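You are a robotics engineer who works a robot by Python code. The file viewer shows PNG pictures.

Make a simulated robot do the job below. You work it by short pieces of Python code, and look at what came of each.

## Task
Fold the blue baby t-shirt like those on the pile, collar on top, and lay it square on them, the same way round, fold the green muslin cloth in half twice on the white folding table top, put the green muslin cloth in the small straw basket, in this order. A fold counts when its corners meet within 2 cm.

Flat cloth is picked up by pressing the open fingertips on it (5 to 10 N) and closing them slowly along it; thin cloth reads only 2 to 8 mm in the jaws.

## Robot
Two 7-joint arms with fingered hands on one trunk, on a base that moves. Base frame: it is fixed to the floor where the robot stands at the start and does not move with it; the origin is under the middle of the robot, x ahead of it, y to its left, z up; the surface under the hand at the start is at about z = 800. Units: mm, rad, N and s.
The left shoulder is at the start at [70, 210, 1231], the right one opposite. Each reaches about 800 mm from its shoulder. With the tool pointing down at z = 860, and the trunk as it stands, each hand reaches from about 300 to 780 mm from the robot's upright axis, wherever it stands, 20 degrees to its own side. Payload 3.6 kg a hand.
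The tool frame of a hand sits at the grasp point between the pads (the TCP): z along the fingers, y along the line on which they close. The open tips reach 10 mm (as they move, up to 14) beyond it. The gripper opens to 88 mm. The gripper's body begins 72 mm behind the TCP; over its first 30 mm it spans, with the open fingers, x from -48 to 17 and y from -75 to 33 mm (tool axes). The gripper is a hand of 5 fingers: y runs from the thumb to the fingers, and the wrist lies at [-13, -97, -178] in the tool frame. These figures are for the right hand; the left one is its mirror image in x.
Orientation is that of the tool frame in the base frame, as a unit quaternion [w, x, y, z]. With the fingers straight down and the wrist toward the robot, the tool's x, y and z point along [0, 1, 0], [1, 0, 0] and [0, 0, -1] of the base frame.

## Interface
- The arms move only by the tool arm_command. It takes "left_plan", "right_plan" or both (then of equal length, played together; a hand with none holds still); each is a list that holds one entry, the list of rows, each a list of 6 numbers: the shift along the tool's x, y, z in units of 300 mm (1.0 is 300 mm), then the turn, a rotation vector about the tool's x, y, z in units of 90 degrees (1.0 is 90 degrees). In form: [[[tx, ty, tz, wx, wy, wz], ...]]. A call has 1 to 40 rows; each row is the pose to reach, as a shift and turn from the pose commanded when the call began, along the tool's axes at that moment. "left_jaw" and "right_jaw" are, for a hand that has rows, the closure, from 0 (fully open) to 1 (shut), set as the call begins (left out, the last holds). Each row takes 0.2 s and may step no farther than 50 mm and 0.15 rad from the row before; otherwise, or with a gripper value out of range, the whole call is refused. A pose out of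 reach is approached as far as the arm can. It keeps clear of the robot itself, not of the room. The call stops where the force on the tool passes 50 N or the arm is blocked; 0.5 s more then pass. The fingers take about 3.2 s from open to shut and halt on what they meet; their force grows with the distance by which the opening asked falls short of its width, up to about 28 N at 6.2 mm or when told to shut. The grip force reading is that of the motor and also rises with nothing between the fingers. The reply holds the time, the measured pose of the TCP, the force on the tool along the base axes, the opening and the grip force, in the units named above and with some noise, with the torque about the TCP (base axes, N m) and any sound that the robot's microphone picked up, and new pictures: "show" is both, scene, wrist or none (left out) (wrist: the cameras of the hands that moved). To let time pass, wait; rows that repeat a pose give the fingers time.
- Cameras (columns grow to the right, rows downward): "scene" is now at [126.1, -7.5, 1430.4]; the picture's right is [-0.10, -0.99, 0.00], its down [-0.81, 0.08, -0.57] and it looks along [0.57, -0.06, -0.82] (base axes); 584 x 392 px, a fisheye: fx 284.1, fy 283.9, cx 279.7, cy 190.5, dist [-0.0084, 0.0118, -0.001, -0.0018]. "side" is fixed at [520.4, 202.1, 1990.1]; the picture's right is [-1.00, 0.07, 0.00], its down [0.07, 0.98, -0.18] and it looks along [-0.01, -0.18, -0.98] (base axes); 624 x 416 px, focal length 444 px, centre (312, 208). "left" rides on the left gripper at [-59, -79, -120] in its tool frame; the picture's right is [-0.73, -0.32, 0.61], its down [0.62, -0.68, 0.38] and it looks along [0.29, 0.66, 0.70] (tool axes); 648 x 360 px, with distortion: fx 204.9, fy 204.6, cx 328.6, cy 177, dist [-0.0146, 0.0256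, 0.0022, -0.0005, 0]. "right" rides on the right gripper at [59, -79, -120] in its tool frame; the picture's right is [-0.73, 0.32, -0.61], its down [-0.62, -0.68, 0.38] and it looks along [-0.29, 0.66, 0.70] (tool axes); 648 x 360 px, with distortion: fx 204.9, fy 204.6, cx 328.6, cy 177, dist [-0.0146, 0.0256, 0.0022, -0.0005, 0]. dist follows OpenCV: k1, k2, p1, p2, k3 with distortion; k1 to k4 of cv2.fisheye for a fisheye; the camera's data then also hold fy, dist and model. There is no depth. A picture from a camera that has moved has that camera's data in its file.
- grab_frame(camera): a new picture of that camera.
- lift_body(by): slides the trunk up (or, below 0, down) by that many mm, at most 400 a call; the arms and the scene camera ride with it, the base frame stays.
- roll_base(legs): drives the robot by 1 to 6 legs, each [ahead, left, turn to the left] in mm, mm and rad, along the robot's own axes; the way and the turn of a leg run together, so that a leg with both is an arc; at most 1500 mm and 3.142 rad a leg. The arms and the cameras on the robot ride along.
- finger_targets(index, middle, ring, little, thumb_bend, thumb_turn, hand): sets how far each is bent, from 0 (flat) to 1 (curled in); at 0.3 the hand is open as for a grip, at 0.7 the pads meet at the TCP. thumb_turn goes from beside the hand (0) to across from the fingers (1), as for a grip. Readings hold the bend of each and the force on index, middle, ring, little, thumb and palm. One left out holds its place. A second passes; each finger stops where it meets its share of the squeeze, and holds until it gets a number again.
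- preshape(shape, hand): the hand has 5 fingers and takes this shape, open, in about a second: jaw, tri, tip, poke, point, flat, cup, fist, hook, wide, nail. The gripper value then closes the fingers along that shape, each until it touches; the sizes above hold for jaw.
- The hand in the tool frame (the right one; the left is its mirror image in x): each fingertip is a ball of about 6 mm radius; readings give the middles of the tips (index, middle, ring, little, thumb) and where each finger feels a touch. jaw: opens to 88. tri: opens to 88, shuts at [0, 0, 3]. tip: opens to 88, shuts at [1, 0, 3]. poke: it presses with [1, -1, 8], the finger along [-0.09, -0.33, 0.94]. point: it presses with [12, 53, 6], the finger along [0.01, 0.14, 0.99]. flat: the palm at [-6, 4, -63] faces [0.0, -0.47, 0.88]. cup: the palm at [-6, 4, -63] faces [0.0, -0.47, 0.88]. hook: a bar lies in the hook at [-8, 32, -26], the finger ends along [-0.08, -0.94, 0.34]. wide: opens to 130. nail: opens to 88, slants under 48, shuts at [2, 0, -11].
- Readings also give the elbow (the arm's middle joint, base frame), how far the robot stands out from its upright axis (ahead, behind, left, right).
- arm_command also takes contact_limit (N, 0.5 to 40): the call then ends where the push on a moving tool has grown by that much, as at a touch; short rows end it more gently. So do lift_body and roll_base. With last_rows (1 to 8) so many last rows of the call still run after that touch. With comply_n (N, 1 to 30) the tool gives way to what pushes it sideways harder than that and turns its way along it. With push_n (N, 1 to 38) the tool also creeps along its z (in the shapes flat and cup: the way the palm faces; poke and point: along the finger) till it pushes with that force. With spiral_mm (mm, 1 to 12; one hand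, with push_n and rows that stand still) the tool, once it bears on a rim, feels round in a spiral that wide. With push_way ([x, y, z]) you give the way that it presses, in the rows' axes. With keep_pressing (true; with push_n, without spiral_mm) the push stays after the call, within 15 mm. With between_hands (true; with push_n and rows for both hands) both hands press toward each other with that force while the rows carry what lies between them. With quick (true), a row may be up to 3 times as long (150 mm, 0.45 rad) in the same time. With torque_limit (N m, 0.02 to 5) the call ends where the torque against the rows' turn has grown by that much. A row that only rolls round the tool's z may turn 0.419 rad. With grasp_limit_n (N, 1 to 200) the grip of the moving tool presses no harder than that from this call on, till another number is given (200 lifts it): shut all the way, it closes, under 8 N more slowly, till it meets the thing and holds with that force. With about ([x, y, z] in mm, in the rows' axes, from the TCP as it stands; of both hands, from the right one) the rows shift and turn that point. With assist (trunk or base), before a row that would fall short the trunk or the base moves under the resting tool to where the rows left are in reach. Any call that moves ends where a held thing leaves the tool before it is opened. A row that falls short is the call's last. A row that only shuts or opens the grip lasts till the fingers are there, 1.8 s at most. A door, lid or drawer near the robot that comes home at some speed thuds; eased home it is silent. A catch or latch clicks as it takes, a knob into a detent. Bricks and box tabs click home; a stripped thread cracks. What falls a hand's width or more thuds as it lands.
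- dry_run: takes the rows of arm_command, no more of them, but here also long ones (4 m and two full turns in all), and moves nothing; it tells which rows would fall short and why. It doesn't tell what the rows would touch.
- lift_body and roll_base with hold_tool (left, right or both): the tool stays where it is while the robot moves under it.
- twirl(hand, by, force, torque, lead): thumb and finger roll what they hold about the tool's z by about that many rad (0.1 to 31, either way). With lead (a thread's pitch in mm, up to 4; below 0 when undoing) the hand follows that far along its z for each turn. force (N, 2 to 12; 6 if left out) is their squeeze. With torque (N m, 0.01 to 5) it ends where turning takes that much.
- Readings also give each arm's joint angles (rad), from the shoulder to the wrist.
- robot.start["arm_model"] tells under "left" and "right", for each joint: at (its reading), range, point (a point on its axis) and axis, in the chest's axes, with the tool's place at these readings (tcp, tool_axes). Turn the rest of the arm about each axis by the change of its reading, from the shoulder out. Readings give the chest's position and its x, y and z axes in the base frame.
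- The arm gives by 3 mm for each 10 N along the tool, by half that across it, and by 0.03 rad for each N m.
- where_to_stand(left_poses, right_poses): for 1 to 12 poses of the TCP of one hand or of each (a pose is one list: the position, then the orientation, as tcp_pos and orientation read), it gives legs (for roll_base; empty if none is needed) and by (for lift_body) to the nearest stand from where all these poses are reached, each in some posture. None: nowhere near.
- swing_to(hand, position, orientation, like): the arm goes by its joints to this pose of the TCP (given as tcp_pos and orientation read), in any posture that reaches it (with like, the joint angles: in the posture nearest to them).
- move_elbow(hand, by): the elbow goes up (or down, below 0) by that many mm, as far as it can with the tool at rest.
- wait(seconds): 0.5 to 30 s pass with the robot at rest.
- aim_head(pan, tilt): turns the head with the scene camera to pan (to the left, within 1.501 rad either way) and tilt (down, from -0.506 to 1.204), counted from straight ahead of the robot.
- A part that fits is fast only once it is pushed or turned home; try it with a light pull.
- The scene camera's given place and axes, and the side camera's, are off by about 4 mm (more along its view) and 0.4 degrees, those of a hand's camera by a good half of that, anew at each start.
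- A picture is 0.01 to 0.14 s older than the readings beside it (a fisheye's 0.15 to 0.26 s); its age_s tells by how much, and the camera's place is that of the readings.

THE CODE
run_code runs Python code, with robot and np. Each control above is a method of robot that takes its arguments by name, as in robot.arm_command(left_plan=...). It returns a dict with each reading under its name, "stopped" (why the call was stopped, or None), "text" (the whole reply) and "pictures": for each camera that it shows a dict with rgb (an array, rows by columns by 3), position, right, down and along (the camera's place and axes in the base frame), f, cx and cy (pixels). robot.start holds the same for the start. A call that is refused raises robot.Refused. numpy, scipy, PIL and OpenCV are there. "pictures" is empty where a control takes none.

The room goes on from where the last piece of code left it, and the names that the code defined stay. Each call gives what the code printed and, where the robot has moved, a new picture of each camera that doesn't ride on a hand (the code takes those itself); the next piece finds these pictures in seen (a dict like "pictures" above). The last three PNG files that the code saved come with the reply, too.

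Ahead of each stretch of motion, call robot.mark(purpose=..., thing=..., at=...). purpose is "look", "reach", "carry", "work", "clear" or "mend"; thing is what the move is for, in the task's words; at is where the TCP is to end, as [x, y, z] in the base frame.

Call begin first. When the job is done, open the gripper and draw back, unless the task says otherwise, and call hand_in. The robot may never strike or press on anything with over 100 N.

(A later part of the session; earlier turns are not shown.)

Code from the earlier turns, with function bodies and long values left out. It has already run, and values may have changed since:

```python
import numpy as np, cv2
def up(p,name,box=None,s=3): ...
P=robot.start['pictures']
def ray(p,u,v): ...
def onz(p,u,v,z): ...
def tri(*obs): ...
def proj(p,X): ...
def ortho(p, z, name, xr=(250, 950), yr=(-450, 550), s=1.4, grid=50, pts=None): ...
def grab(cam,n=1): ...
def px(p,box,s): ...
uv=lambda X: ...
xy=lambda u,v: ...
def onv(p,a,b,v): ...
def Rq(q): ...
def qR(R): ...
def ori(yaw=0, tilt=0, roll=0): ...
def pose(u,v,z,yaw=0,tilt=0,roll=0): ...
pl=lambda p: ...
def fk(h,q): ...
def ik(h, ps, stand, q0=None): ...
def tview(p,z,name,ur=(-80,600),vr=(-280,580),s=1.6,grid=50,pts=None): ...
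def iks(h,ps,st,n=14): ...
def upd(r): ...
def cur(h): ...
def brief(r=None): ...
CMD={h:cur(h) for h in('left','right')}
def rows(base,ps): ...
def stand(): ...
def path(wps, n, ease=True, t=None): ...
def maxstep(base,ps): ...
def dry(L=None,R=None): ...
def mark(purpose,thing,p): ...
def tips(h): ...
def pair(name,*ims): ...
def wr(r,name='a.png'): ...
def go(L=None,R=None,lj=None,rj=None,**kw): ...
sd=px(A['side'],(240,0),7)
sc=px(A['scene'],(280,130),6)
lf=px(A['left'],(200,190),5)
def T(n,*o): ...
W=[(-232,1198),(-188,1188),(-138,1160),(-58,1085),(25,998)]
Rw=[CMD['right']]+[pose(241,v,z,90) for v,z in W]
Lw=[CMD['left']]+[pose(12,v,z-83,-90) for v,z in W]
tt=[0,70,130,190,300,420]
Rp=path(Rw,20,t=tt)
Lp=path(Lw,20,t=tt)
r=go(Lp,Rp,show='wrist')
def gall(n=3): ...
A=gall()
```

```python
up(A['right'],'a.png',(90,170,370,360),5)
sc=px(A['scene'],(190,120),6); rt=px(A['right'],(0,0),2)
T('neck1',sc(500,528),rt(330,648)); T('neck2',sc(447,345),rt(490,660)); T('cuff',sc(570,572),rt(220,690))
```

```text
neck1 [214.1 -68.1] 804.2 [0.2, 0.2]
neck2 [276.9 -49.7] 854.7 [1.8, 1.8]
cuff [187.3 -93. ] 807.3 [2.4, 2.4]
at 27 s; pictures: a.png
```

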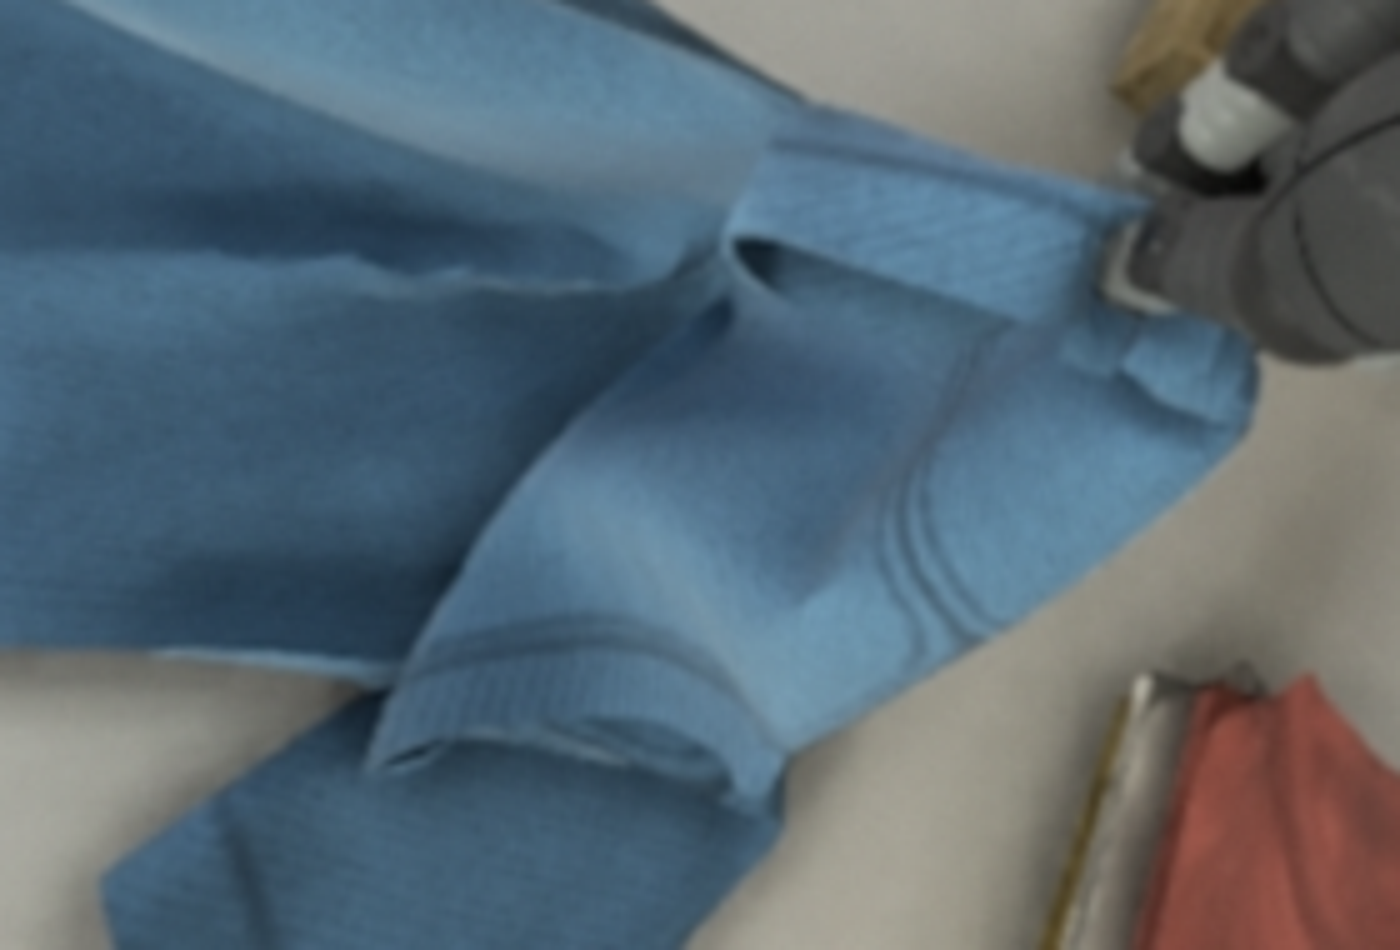

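```python
up(P['scene'],'a.png',(400,140,510,280),8); up(A['scene'],'b.png',(320,130,450,280),7)
```

```text
at 27 s; pictures: a.png, b.png
```

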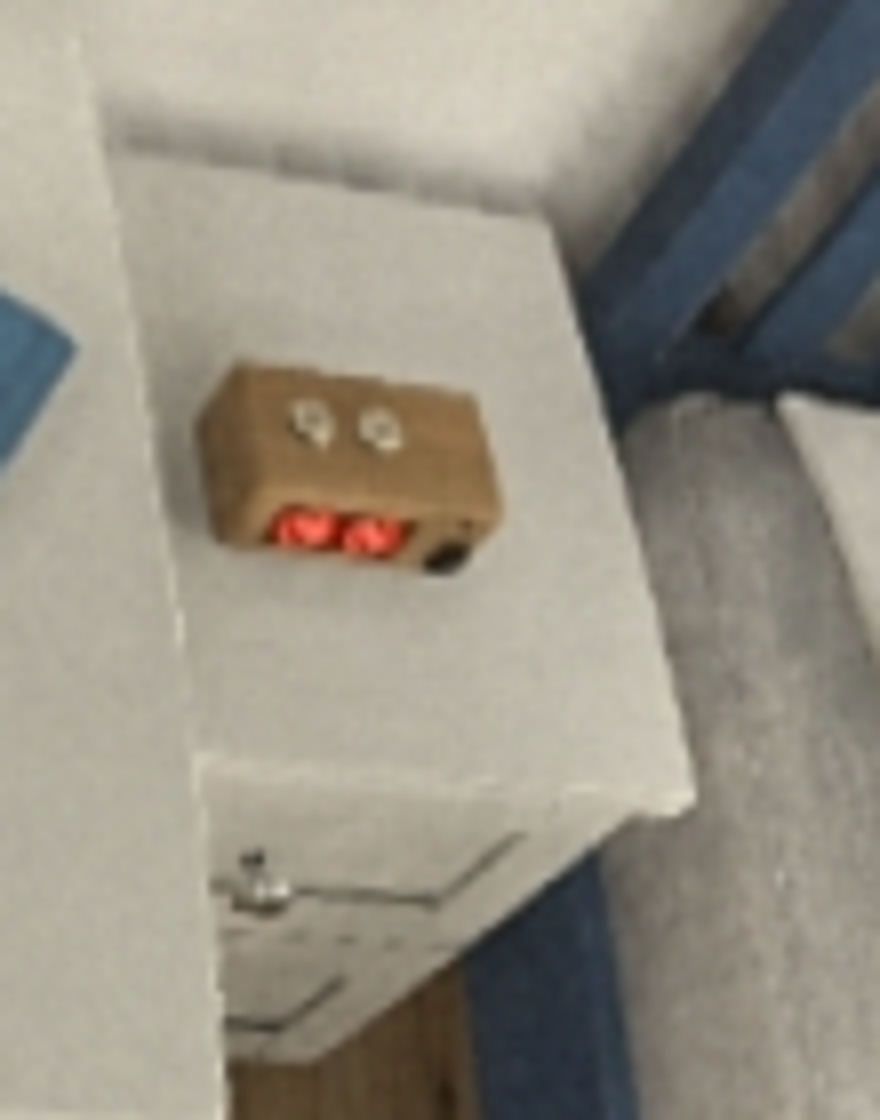

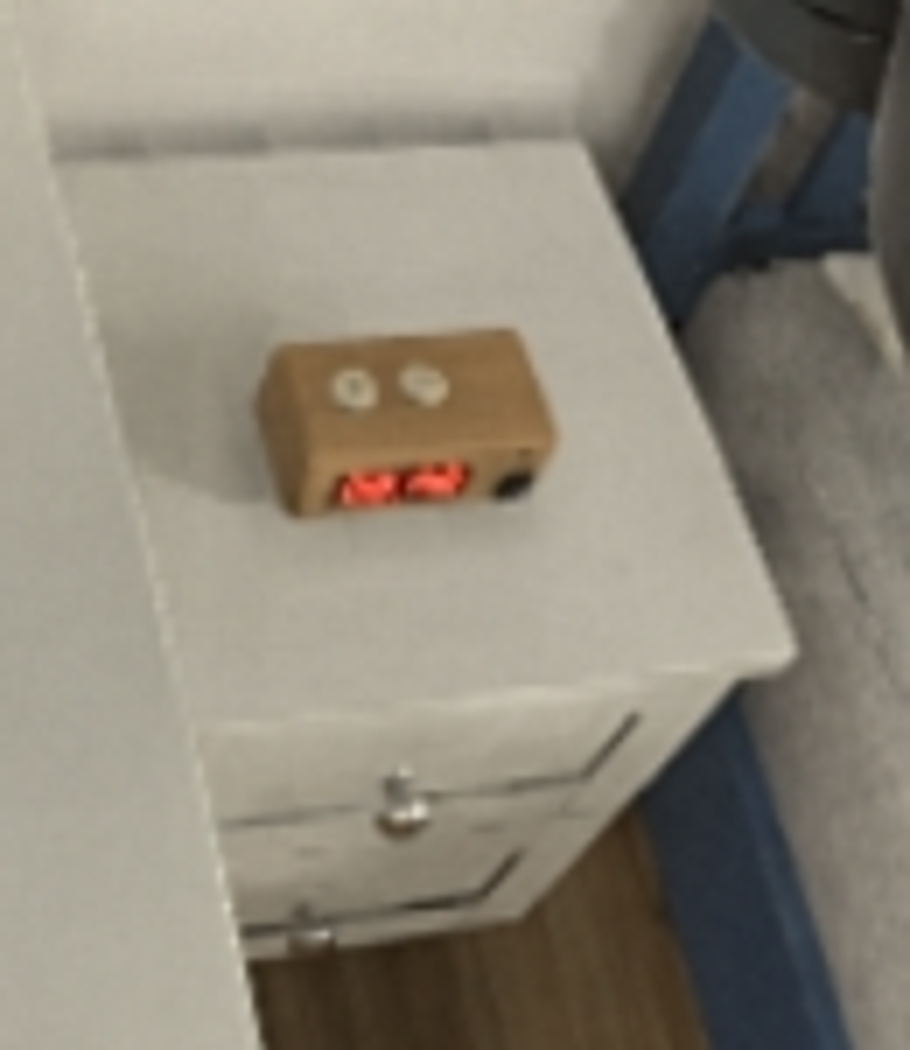

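```python
s0=px(P['scene'],(400,140),8); s1=px(A['scene'],(320,130),7); sd=px(P['side'],(0,0),2)
T('button',s0(310,422),s1(355,388),sd(531,62)); T('clock foot',s0(222,548),s1(295,520),sd(552,102)); T('corner',s0(692,795),s1(797,652))
W=[(0,1060),(-70,1150),(-160,1190),(-275,1185)]
Rw=[CMD['right']]+[pose(243,v,z,y) for (v,z),y in zip(W,(93,98,103,105))]; Lw=[CMD['left']]+[pose(14,v,z-83,-90) for v,z in W]
tt=[0,70,180,280,395]
Rp=path(Rw,18,t=tt); Lp=path(Lw,18,t=tt); dry(Lp,Rp); print(maxstep(CMD['right'],Rp))
```

```text
button [ 383.3 -432.8] 623.6 [0.5, 1.6, 1.1]
clock foot [ 346.6 -404.6] 559.1 [1.5, 1.9, 3.0]
corner [ 234.3 -687.5] 549.9 [1.8, 1.8]
right hand would fall short: row 16, 17, 18 (row 16: joint 5, 6 at its end (1 is at the shoulder); short by 10.0 mm and 0.0 rad; the last pose is in reach with the trunk moved by 50.0 mm; with assist the robot looks for a place from which the rows are in reach)
(np.float64(29.0), 0.025)
at 27 s; pictures: scene, side
```

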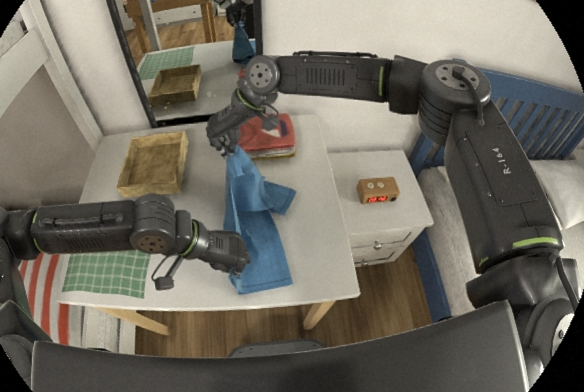

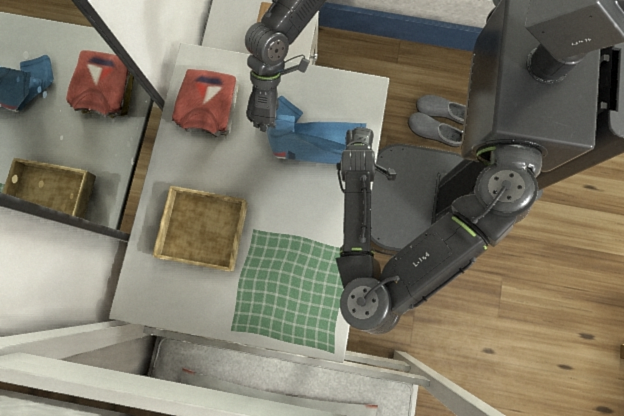

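```python
W=[(0,1060),(-70,1150),(-170,1192),(-290,1175)]
Rw=[CMD['right']]+[pose(243,v,z,y,t) for (v,z),y,t in zip(W,(93,97,100,100),(3,8,12,15))]; Lw=[CMD['left']]+[pose(14,v,z-83,-90) for v,z in W]
tt=[0,70,180,290,410]
Rp=path(Rw,18,t=tt); Lp=path(Lw,18,t=tt)
t=robot.dry_run(left_plan=[rows(CMD['left'],Lp)],right_plan=[rows(CMD['right'],Rp)])['text']; print(t[:300])
if 'every row' in t:
    mark('mend','blue baby t-shirt',Rp[-1])
    r=go(Lp,Rp,show='wrist')
    up(r['pictures']['left'],'a.png',None,2); up(r['pictures']['right'],'b.png',None,2)
```

```text
right hand would fall short: row 16, 17, 18 (row 16: joint 5, 6 at its end (1 is at the shoulder); short by 21.0 mm and 0.017 rad; the last pose is in reach with the trunk moved by 100.0 mm; with assist the robot looks for a place from which the rows are in reach)
left fingertips at the last pose, a
at 27 s; pictures: scene, side
```

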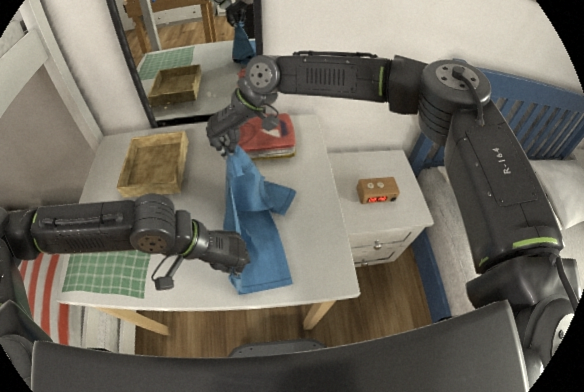

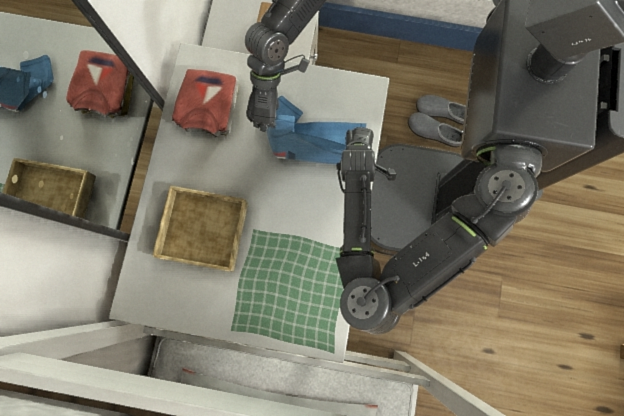

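```python
def ok(L=None,R=None):
    kw={}
    if L: kw['left_plan']=[rows(CMD['left'],L)]
    if R: kw['right_plan']=[rows(CMD['right'],R)]
    t=robot.dry_run(**kw)['text']; good='every row' in t
    if not good: print('\n'.join(l for l in t.split('\n') if 'fingertips' not in l))
    for h,ps in(('left',L),('right',R)):
        if ps:
            m=maxstep(CMD[h],ps)
            if m[0]>49.5 or m[1]>0.149: print('step',h,m); good=False
    return good
W=[(0,1060),(-70,1150),(-175,1192),(-295,1165)]
Rw=[CMD['right']]+[pose(243,v,z,90) for v,z in W]; Lw=[CMD['left']]+[pose(14,v,z-83,-90) for v,z in W]
Rp=path(Rw,18,t=tt); Lp=path(Lw,18,t=tt)
if ok(Lp,Rp):
    mark('mend','blue baby t-shirt',Rp[-1])
    r=go(Lp,Rp,show='wrist')
    up(r['pictures']['left'],'a.png',None,2); up(r['pictures']['right'],'b.png',None,2)
```

```text
left off the last row by 3.8
stopped: None clock 32.1
left [  16.4 -294.9] 1079.1 yaw -90 w 0.0 gf 27.9 F [0.1, 0.4, -0.1] ff [0.0, 0.0, 0.0, 0.1, 0.0, 0.0] q [1.68, -0.16, -1.57, 1.66, 1.49, -0.92, 0.3] elb [68.3 93.5] 1263.0
right [ 241.6 -294.5] 1163.6 yaw 90 w 0.0 gf 27.8 F [-0.1, -0.2, -0.5] ff [0.0, 0.1, 0.0, 0.1, 0.1, 0.0] q [2.02, 0.89, -1.93, 1.31, 2.44, -1.4, -1.22] elb [ -28.7 -472.3] 1315.0
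at 32 s; pictures: scene, side, a.png, b.png
```

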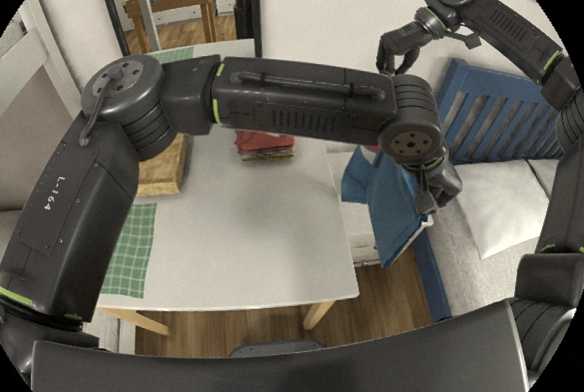

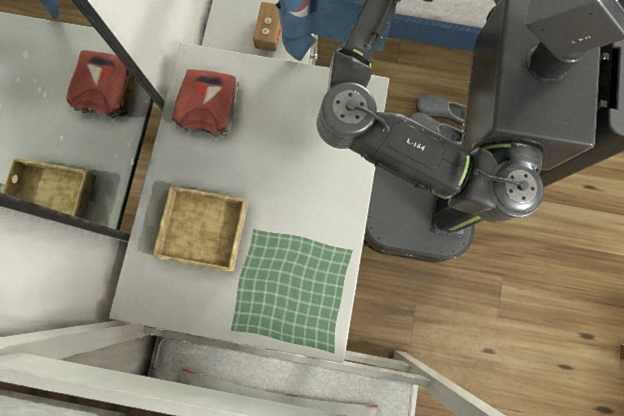

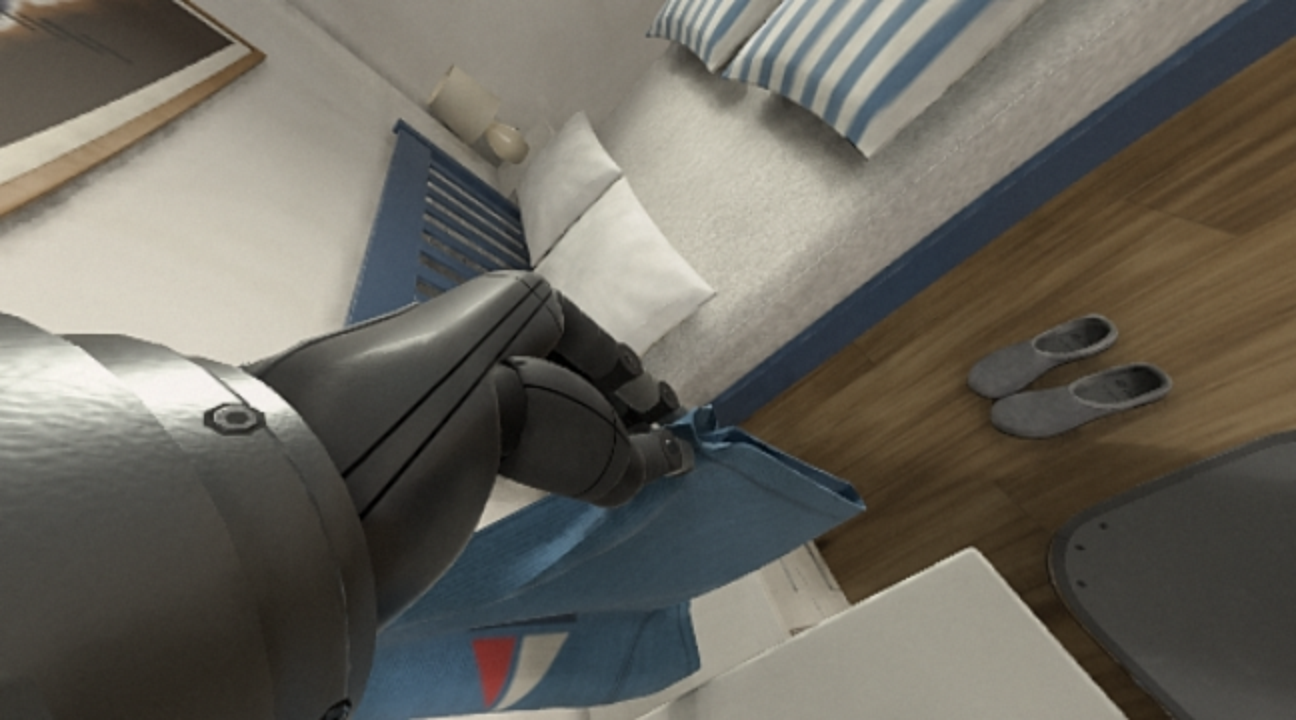

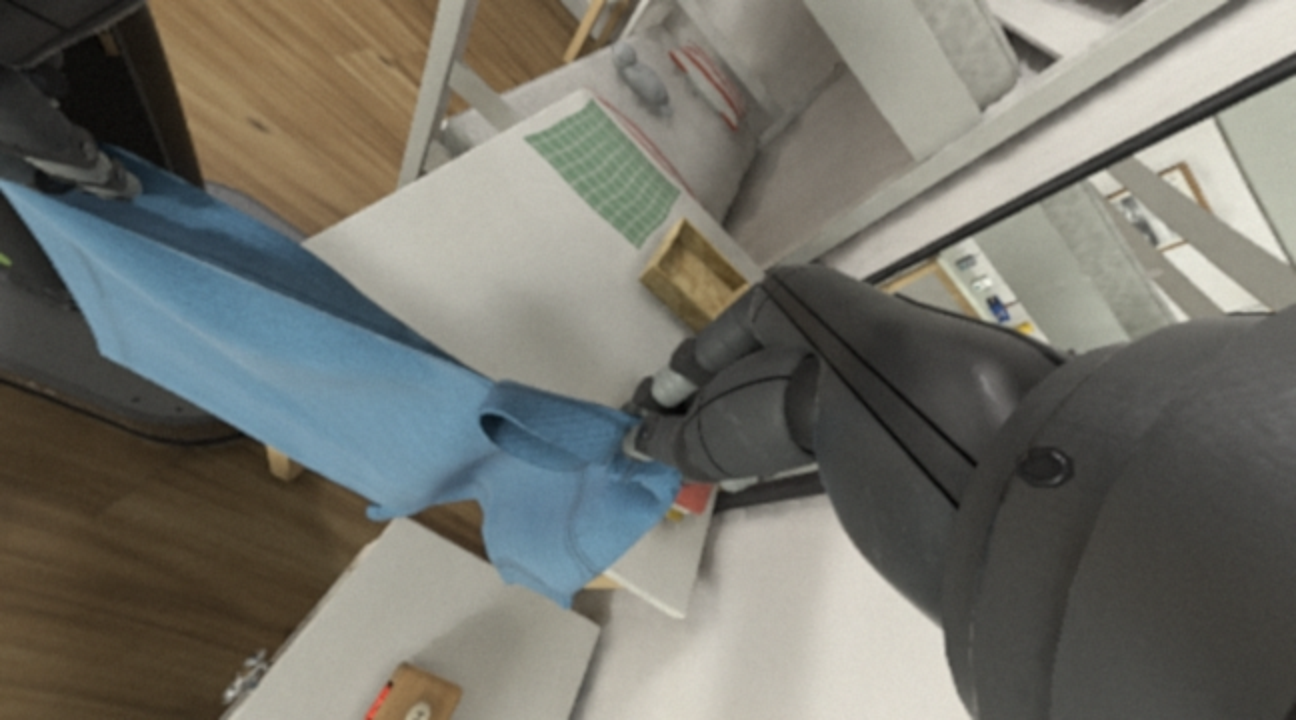

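```python
def two(v,z,th,uR=243,uL=14,d=83):
    th=np.radians(th); return pose(uL,v-d*np.cos(th),z-d*np.sin(th),-90),pose(uR,v,z,90)
W=[two(-293,1060,90),two(-262,1005,88),two(-195,985,78),two(-100,965,56),two(0,945,42)]
tt=[0,105,170,240,340,440]
Lp=path([CMD['left']]+[w[0] for w in W],22,t=tt); Rp=path([CMD['right']]+[w[1] for w in W],22,t=tt)
if ok(Lp,Rp):
    mark('work','blue baby t-shirt',Rp[-1])
    r=go(Lp,Rp,show='wrist')
    A=gall(); up(A['right'],'a.png',None,2); up(A['scene'],'b.png',(200,120,400,310),5)
```

```text
left off the last row by 3.9
stopped: None clock 40.3
left [ 14.5 -60.8] 885.7 yaw -90 w 0.0 gf 27.5 F [0.0, 0.5, 0.0] ff [0.0, 0.1, 0.1, 0.0, 0.0, 0.0] q [1.11, 0.62, -1.7, 2.17, 1.02, -0.82, 0.04] elb [  8.  324.8] 1109.0
right [241.5   0.9] 943.2 yaw 90 w 0.0 gf 27.5 F [-0.2, 0.2, 0.5] ff [0.1, 0.1, 0.0, 0.0, 0.1, 0.0] q [1.62, 0.26, -2.02, 1.29, 2.31, -0.69, -0.94] elb [  76.6 -304.5] 1233.0
at 40 s; pictures: scene, side, a.png, b.png
```

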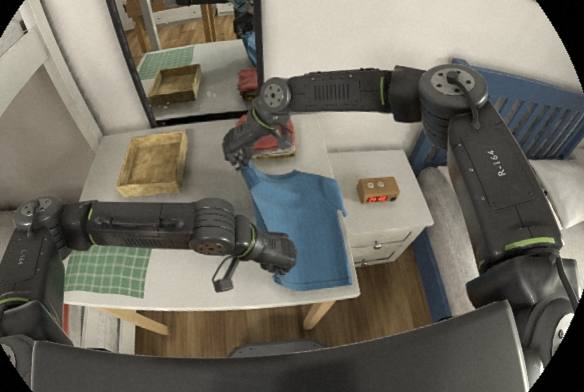

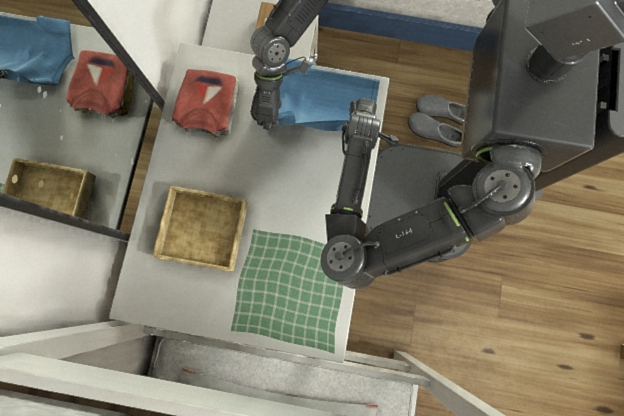

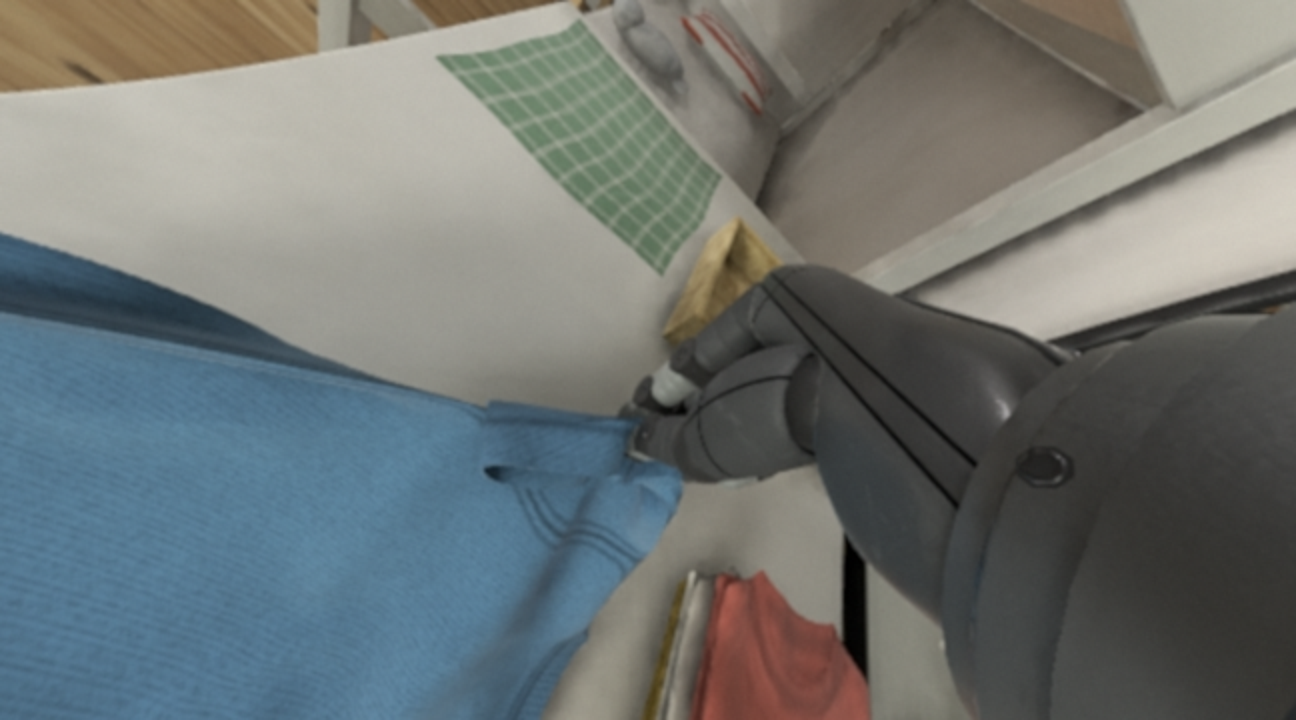

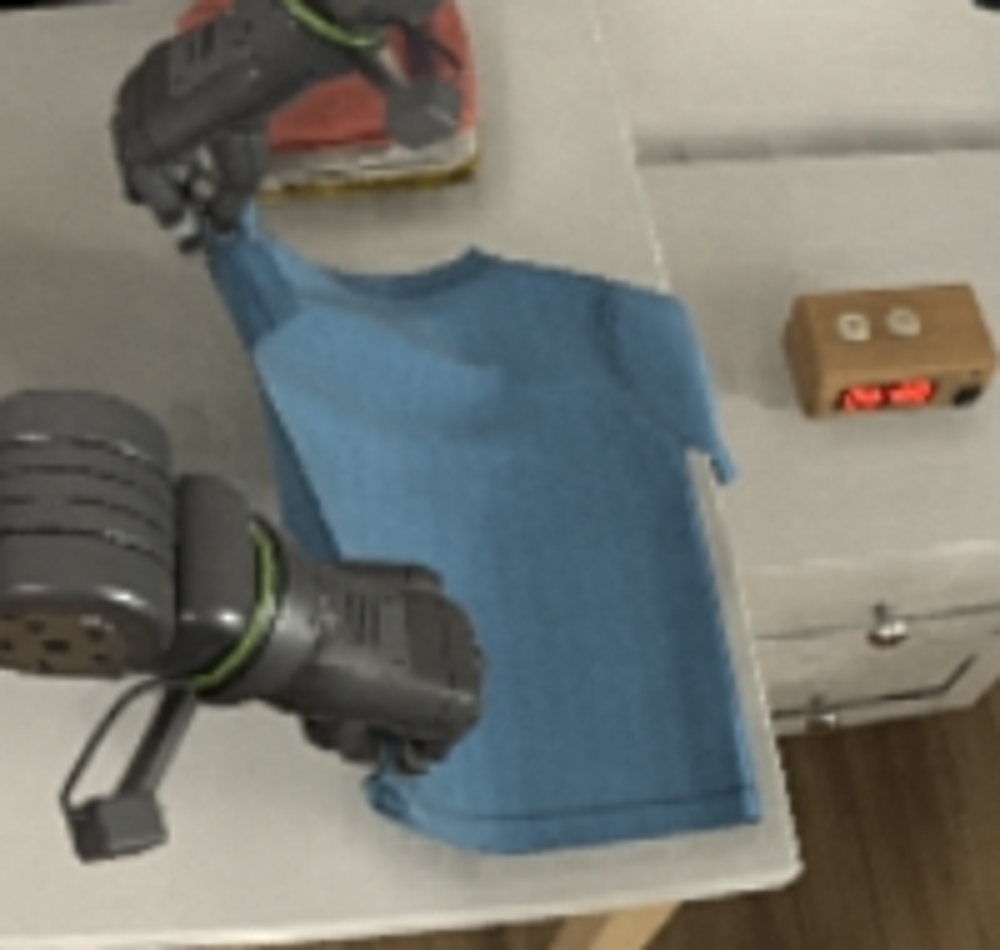

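```python
Rw=[CMD['right'],pose(243,60,915,90),pose(243,112,885,90)]; Lw=[CMD['left'],pose(14,5,858,-90),pose(14,62,833,-90)]
Lp=path(Lw,10,t=[0,1,2]); Rp=path(Rw,10,t=[0,1,2])
def look(zs=805,ur=(-60,420),vr=(-280,200),s=1.6,name='a.png',pts=None):
    global A; A=gall(); pair(name,tview(A['scene'],zs,None,ur,vr,s,pts=pts),tview(A['side'],zs,None,ur,vr,s,pts=pts))
if ok(Lp,Rp):
    mark('work','blue baby t-shirt',Rp[-1])
    r=go(Lp,Rp); look(); up(A['right'],'b.png',None,2); up(A['left'],'c.png',None,2)
```

```text
left off the last row by 3.7
stopped: None clock 43.4
left [14.4 61.8] 829.3 yaw -90 w 0.0 gf 27.9 F [0.5, 0.0, 0.0] ff [0.0, 0.0, 0.0, 0.0, 0.0, 0.1] q [1.09, 0.97, -1.86, 2.14, 1.2, -0.57, -0.42] elb [-59.3 407.9] 1134.0
right [241.1 112.8] 882.9 yaw 90 w 0.0 gf 28.2 F [-0.4, 0.1, 0.6] ff [0.0, 0.1, 0.0, 0.1, 0.0, 0.0] q [1.37, -0.11, -1.9, 0.82, 2.18, -0.74, -0.94] elb [  67.5 -190.3] 1163.0
at 43 s; pictures: scene, side, a.png, b.png, c.png
```

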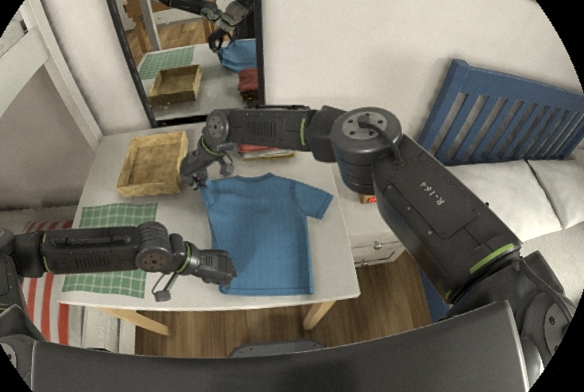

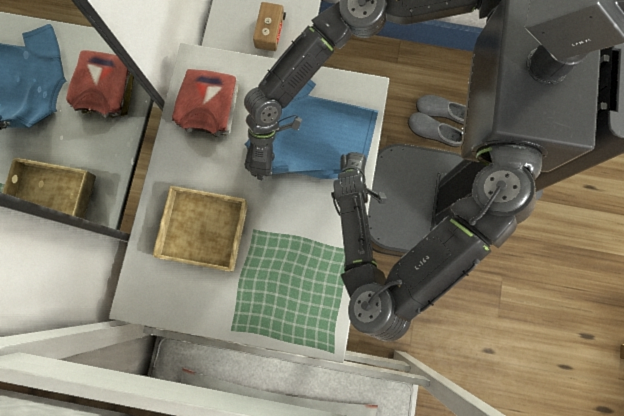

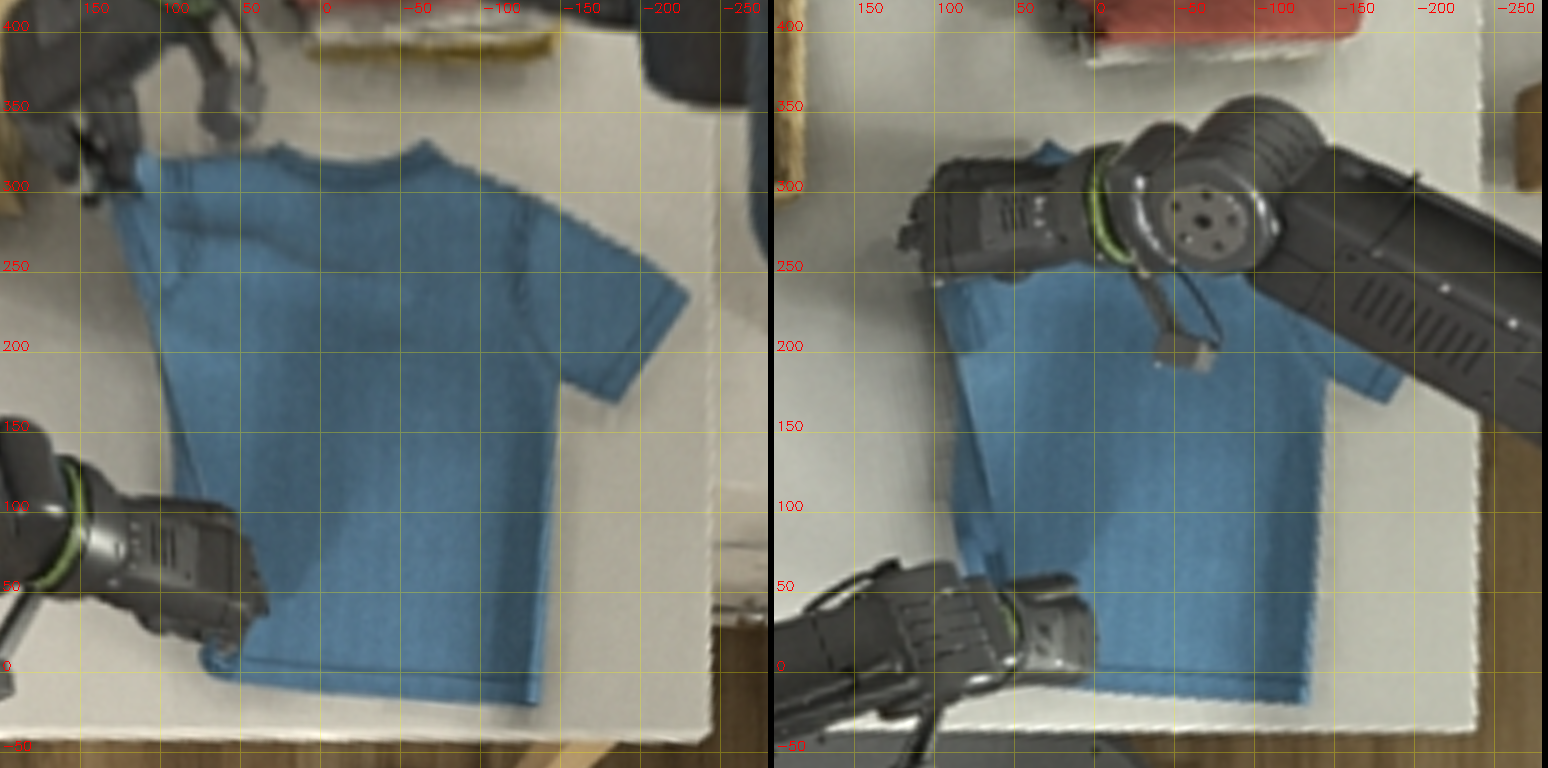

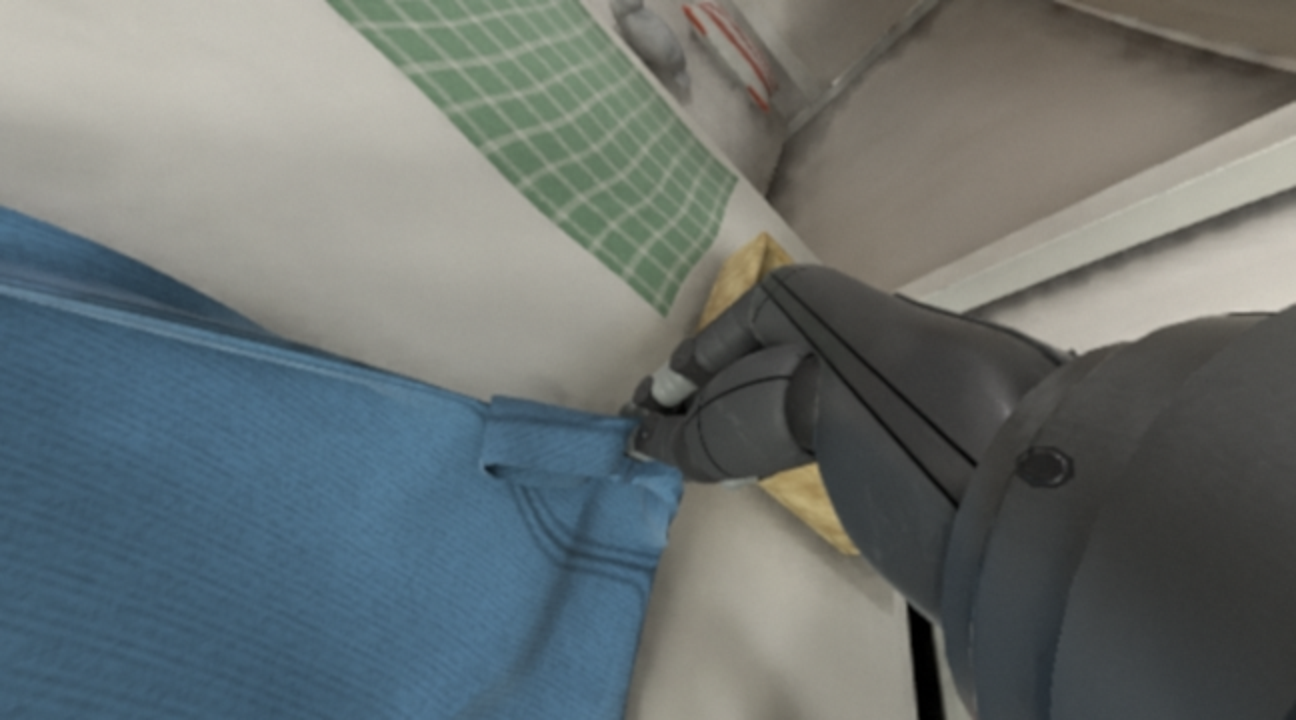

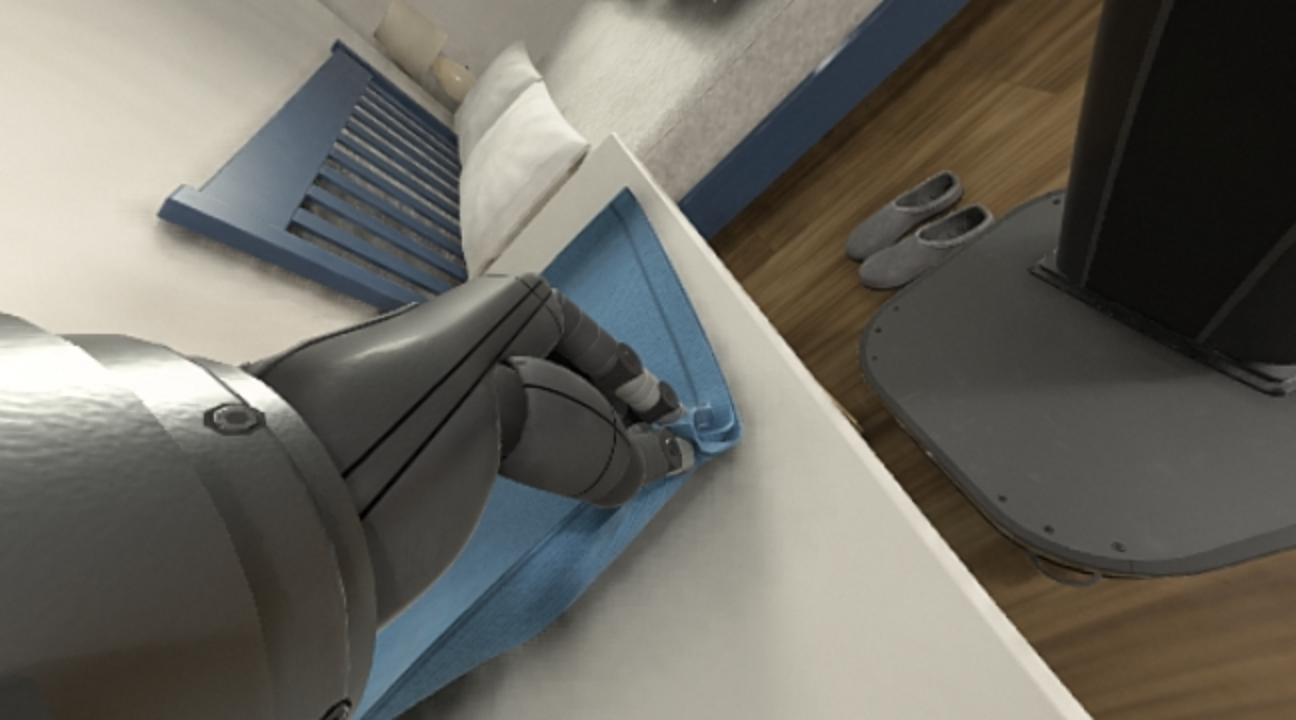

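```python
Rw=[CMD['right'],pose(242,72,886,90),pose(240,25,878,90),pose(238,-8,852,90),pose(237,-25,824,90)]
Lw=[CMD['left'],pose(14,60,832,-90),pose(14,57,829,-90),pose(14,54,825,-90),pose(14,52,822,-90)]
tt=[0,40,88,130,163]
Lp=path(Lw,11,t=tt); Rp=path(Rw,11,t=tt)
if ok(Lp,Rp):
    mark('work','blue baby t-shirt',Rp[-1])
    r=go(Lp,Rp); look(); up(A['right'],'b.png',None,2); up(A['left'],'c.png',None,2)
```

```text
left off the last row by 3.4
stopped: None clock 46.9
left [14.3 51.5] 818.6 yaw -90 w 0.0 gf 27.8 F [0.1, 0.4, 0.7] ff [0.1, 0.0, 0.1, 0.0, 0.0, 0.1] q [1.06, 0.93, -1.85, 2.11, 1.16, -0.56, -0.38] elb [-54.2 399.9] 1124.0
right [235.3 -24.7] 822.0 yaw 90 w 0.0 gf 27.6 F [0.2, 0.3, 2.0] ff [0.0, 0.0, 0.0, 0.0, 0.0, 0.1] q [1.26, 0.28, -1.84, 1.1, 2.08, -0.7, -1.08] elb [  59.6 -306.7] 1131.0
at 47 s; pictures: scene, side, a.png, b.png, c.png
```

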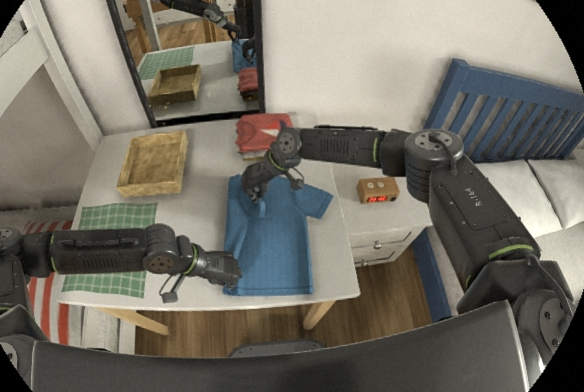

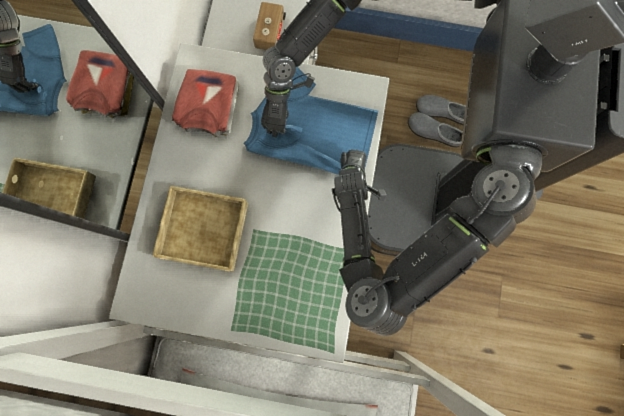

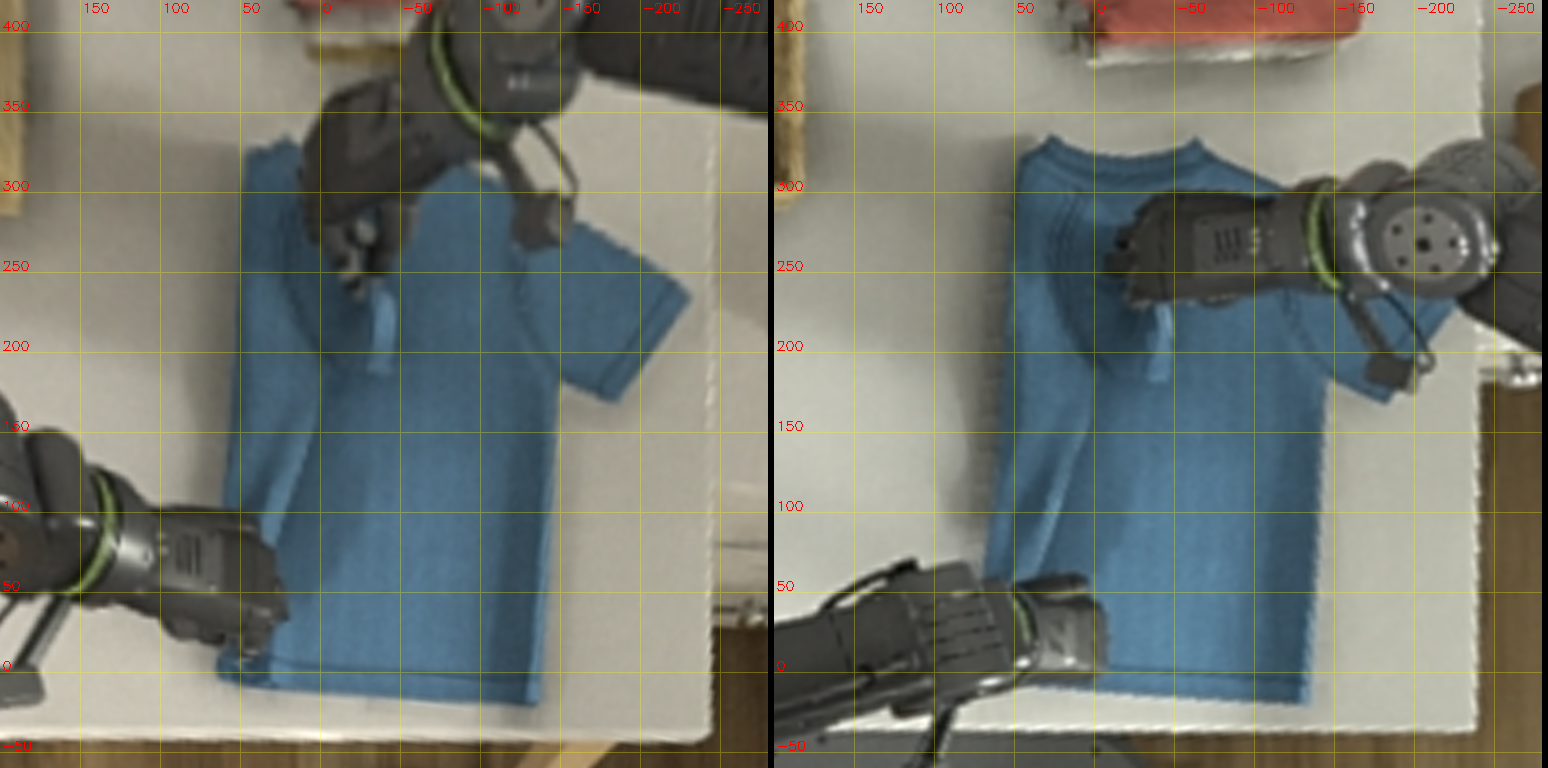

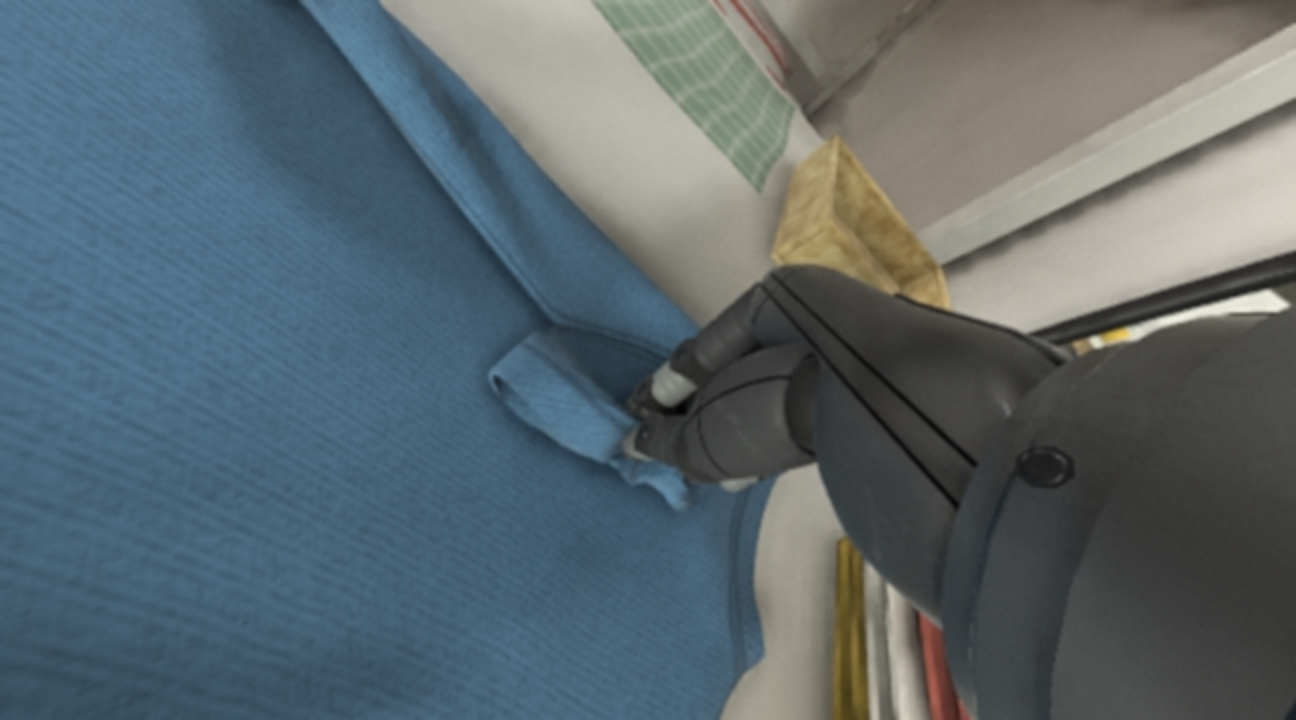

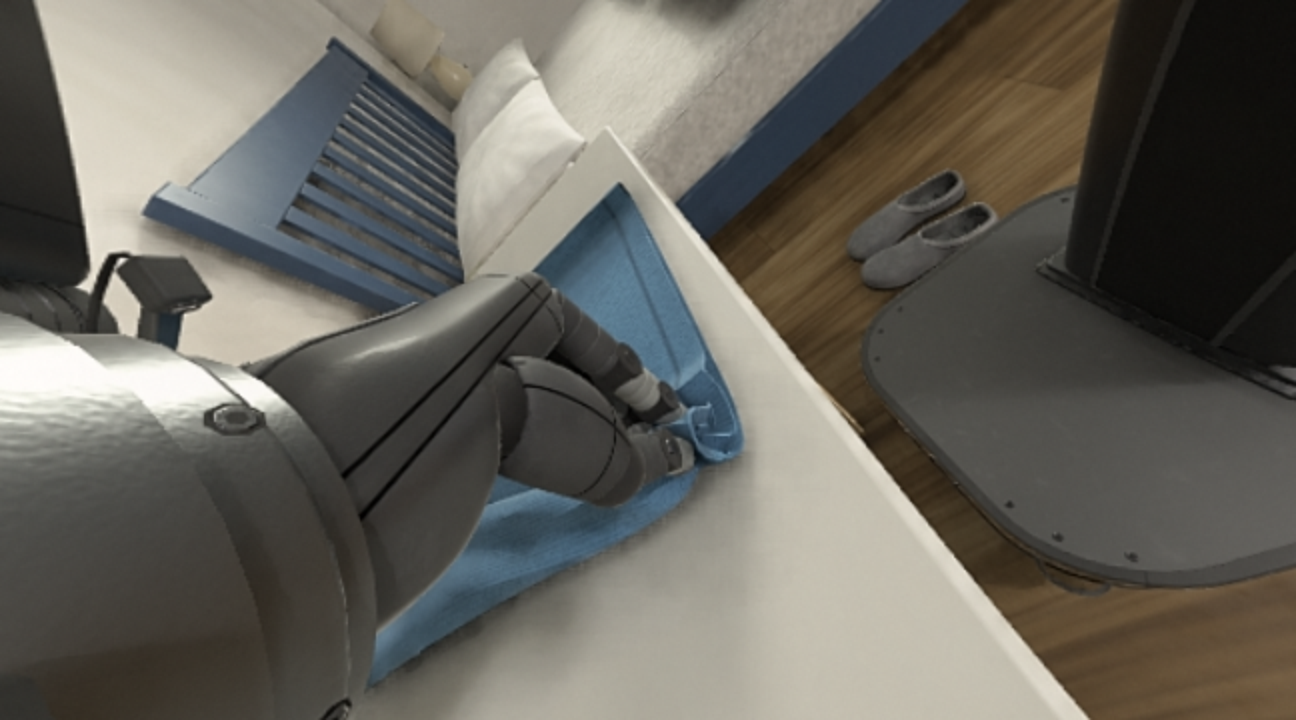

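```python
Lp=path([CMD['left'],pose(14,38,821,-90)],8,ease=False); Rp=path([CMD['right'],pose(237,-37,825,90)],8,ease=False)
Lp+=path([Lp[-1],pose(14,25,850,-90),pose(14,-30,885,-90)],6); Rp+=path([Rp[-1],pose(237,-50,855,90),pose(232,-120,890,90)],6)
if ok(Lp,Rp):
    mark('clear','blue baby t-shirt',Rp[-1])
    r=go(Lp,Rp,0.545,0.5); look(); up(A['right'],'b.png',None,2); up(A['left'],'c.png',None,2)
```

```text
left off the last row by 3.7
stopped: None clock 50.8
left [ 15.  -30.5] 881.5 yaw -90 w 39.6 gf 0.1 F [0.4, 0.1, -0.4] ff [0.1, 0.0, 0.1, 0.0, 0.0, 0.1] q [1.13, 0.72, -1.74, 2.2, 1.05, -0.77, -0.04] elb [ -5.8 351.2] 1120.0
right [ 230.3 -119.9] 887.9 yaw 90 w 43.9 gf 0.1 F [0.1, 0.3, 0.1] ff [0.0, 0.0, 0.0, 0.0, 0.0, 0.0] q [1.4, 0.59, -1.83, 1.4, 2.09, -0.78, -1.08] elb [  38.4 -398.7] 1178.0
at 51 s; pictures: scene, side, a.png, b.png, c.png
```

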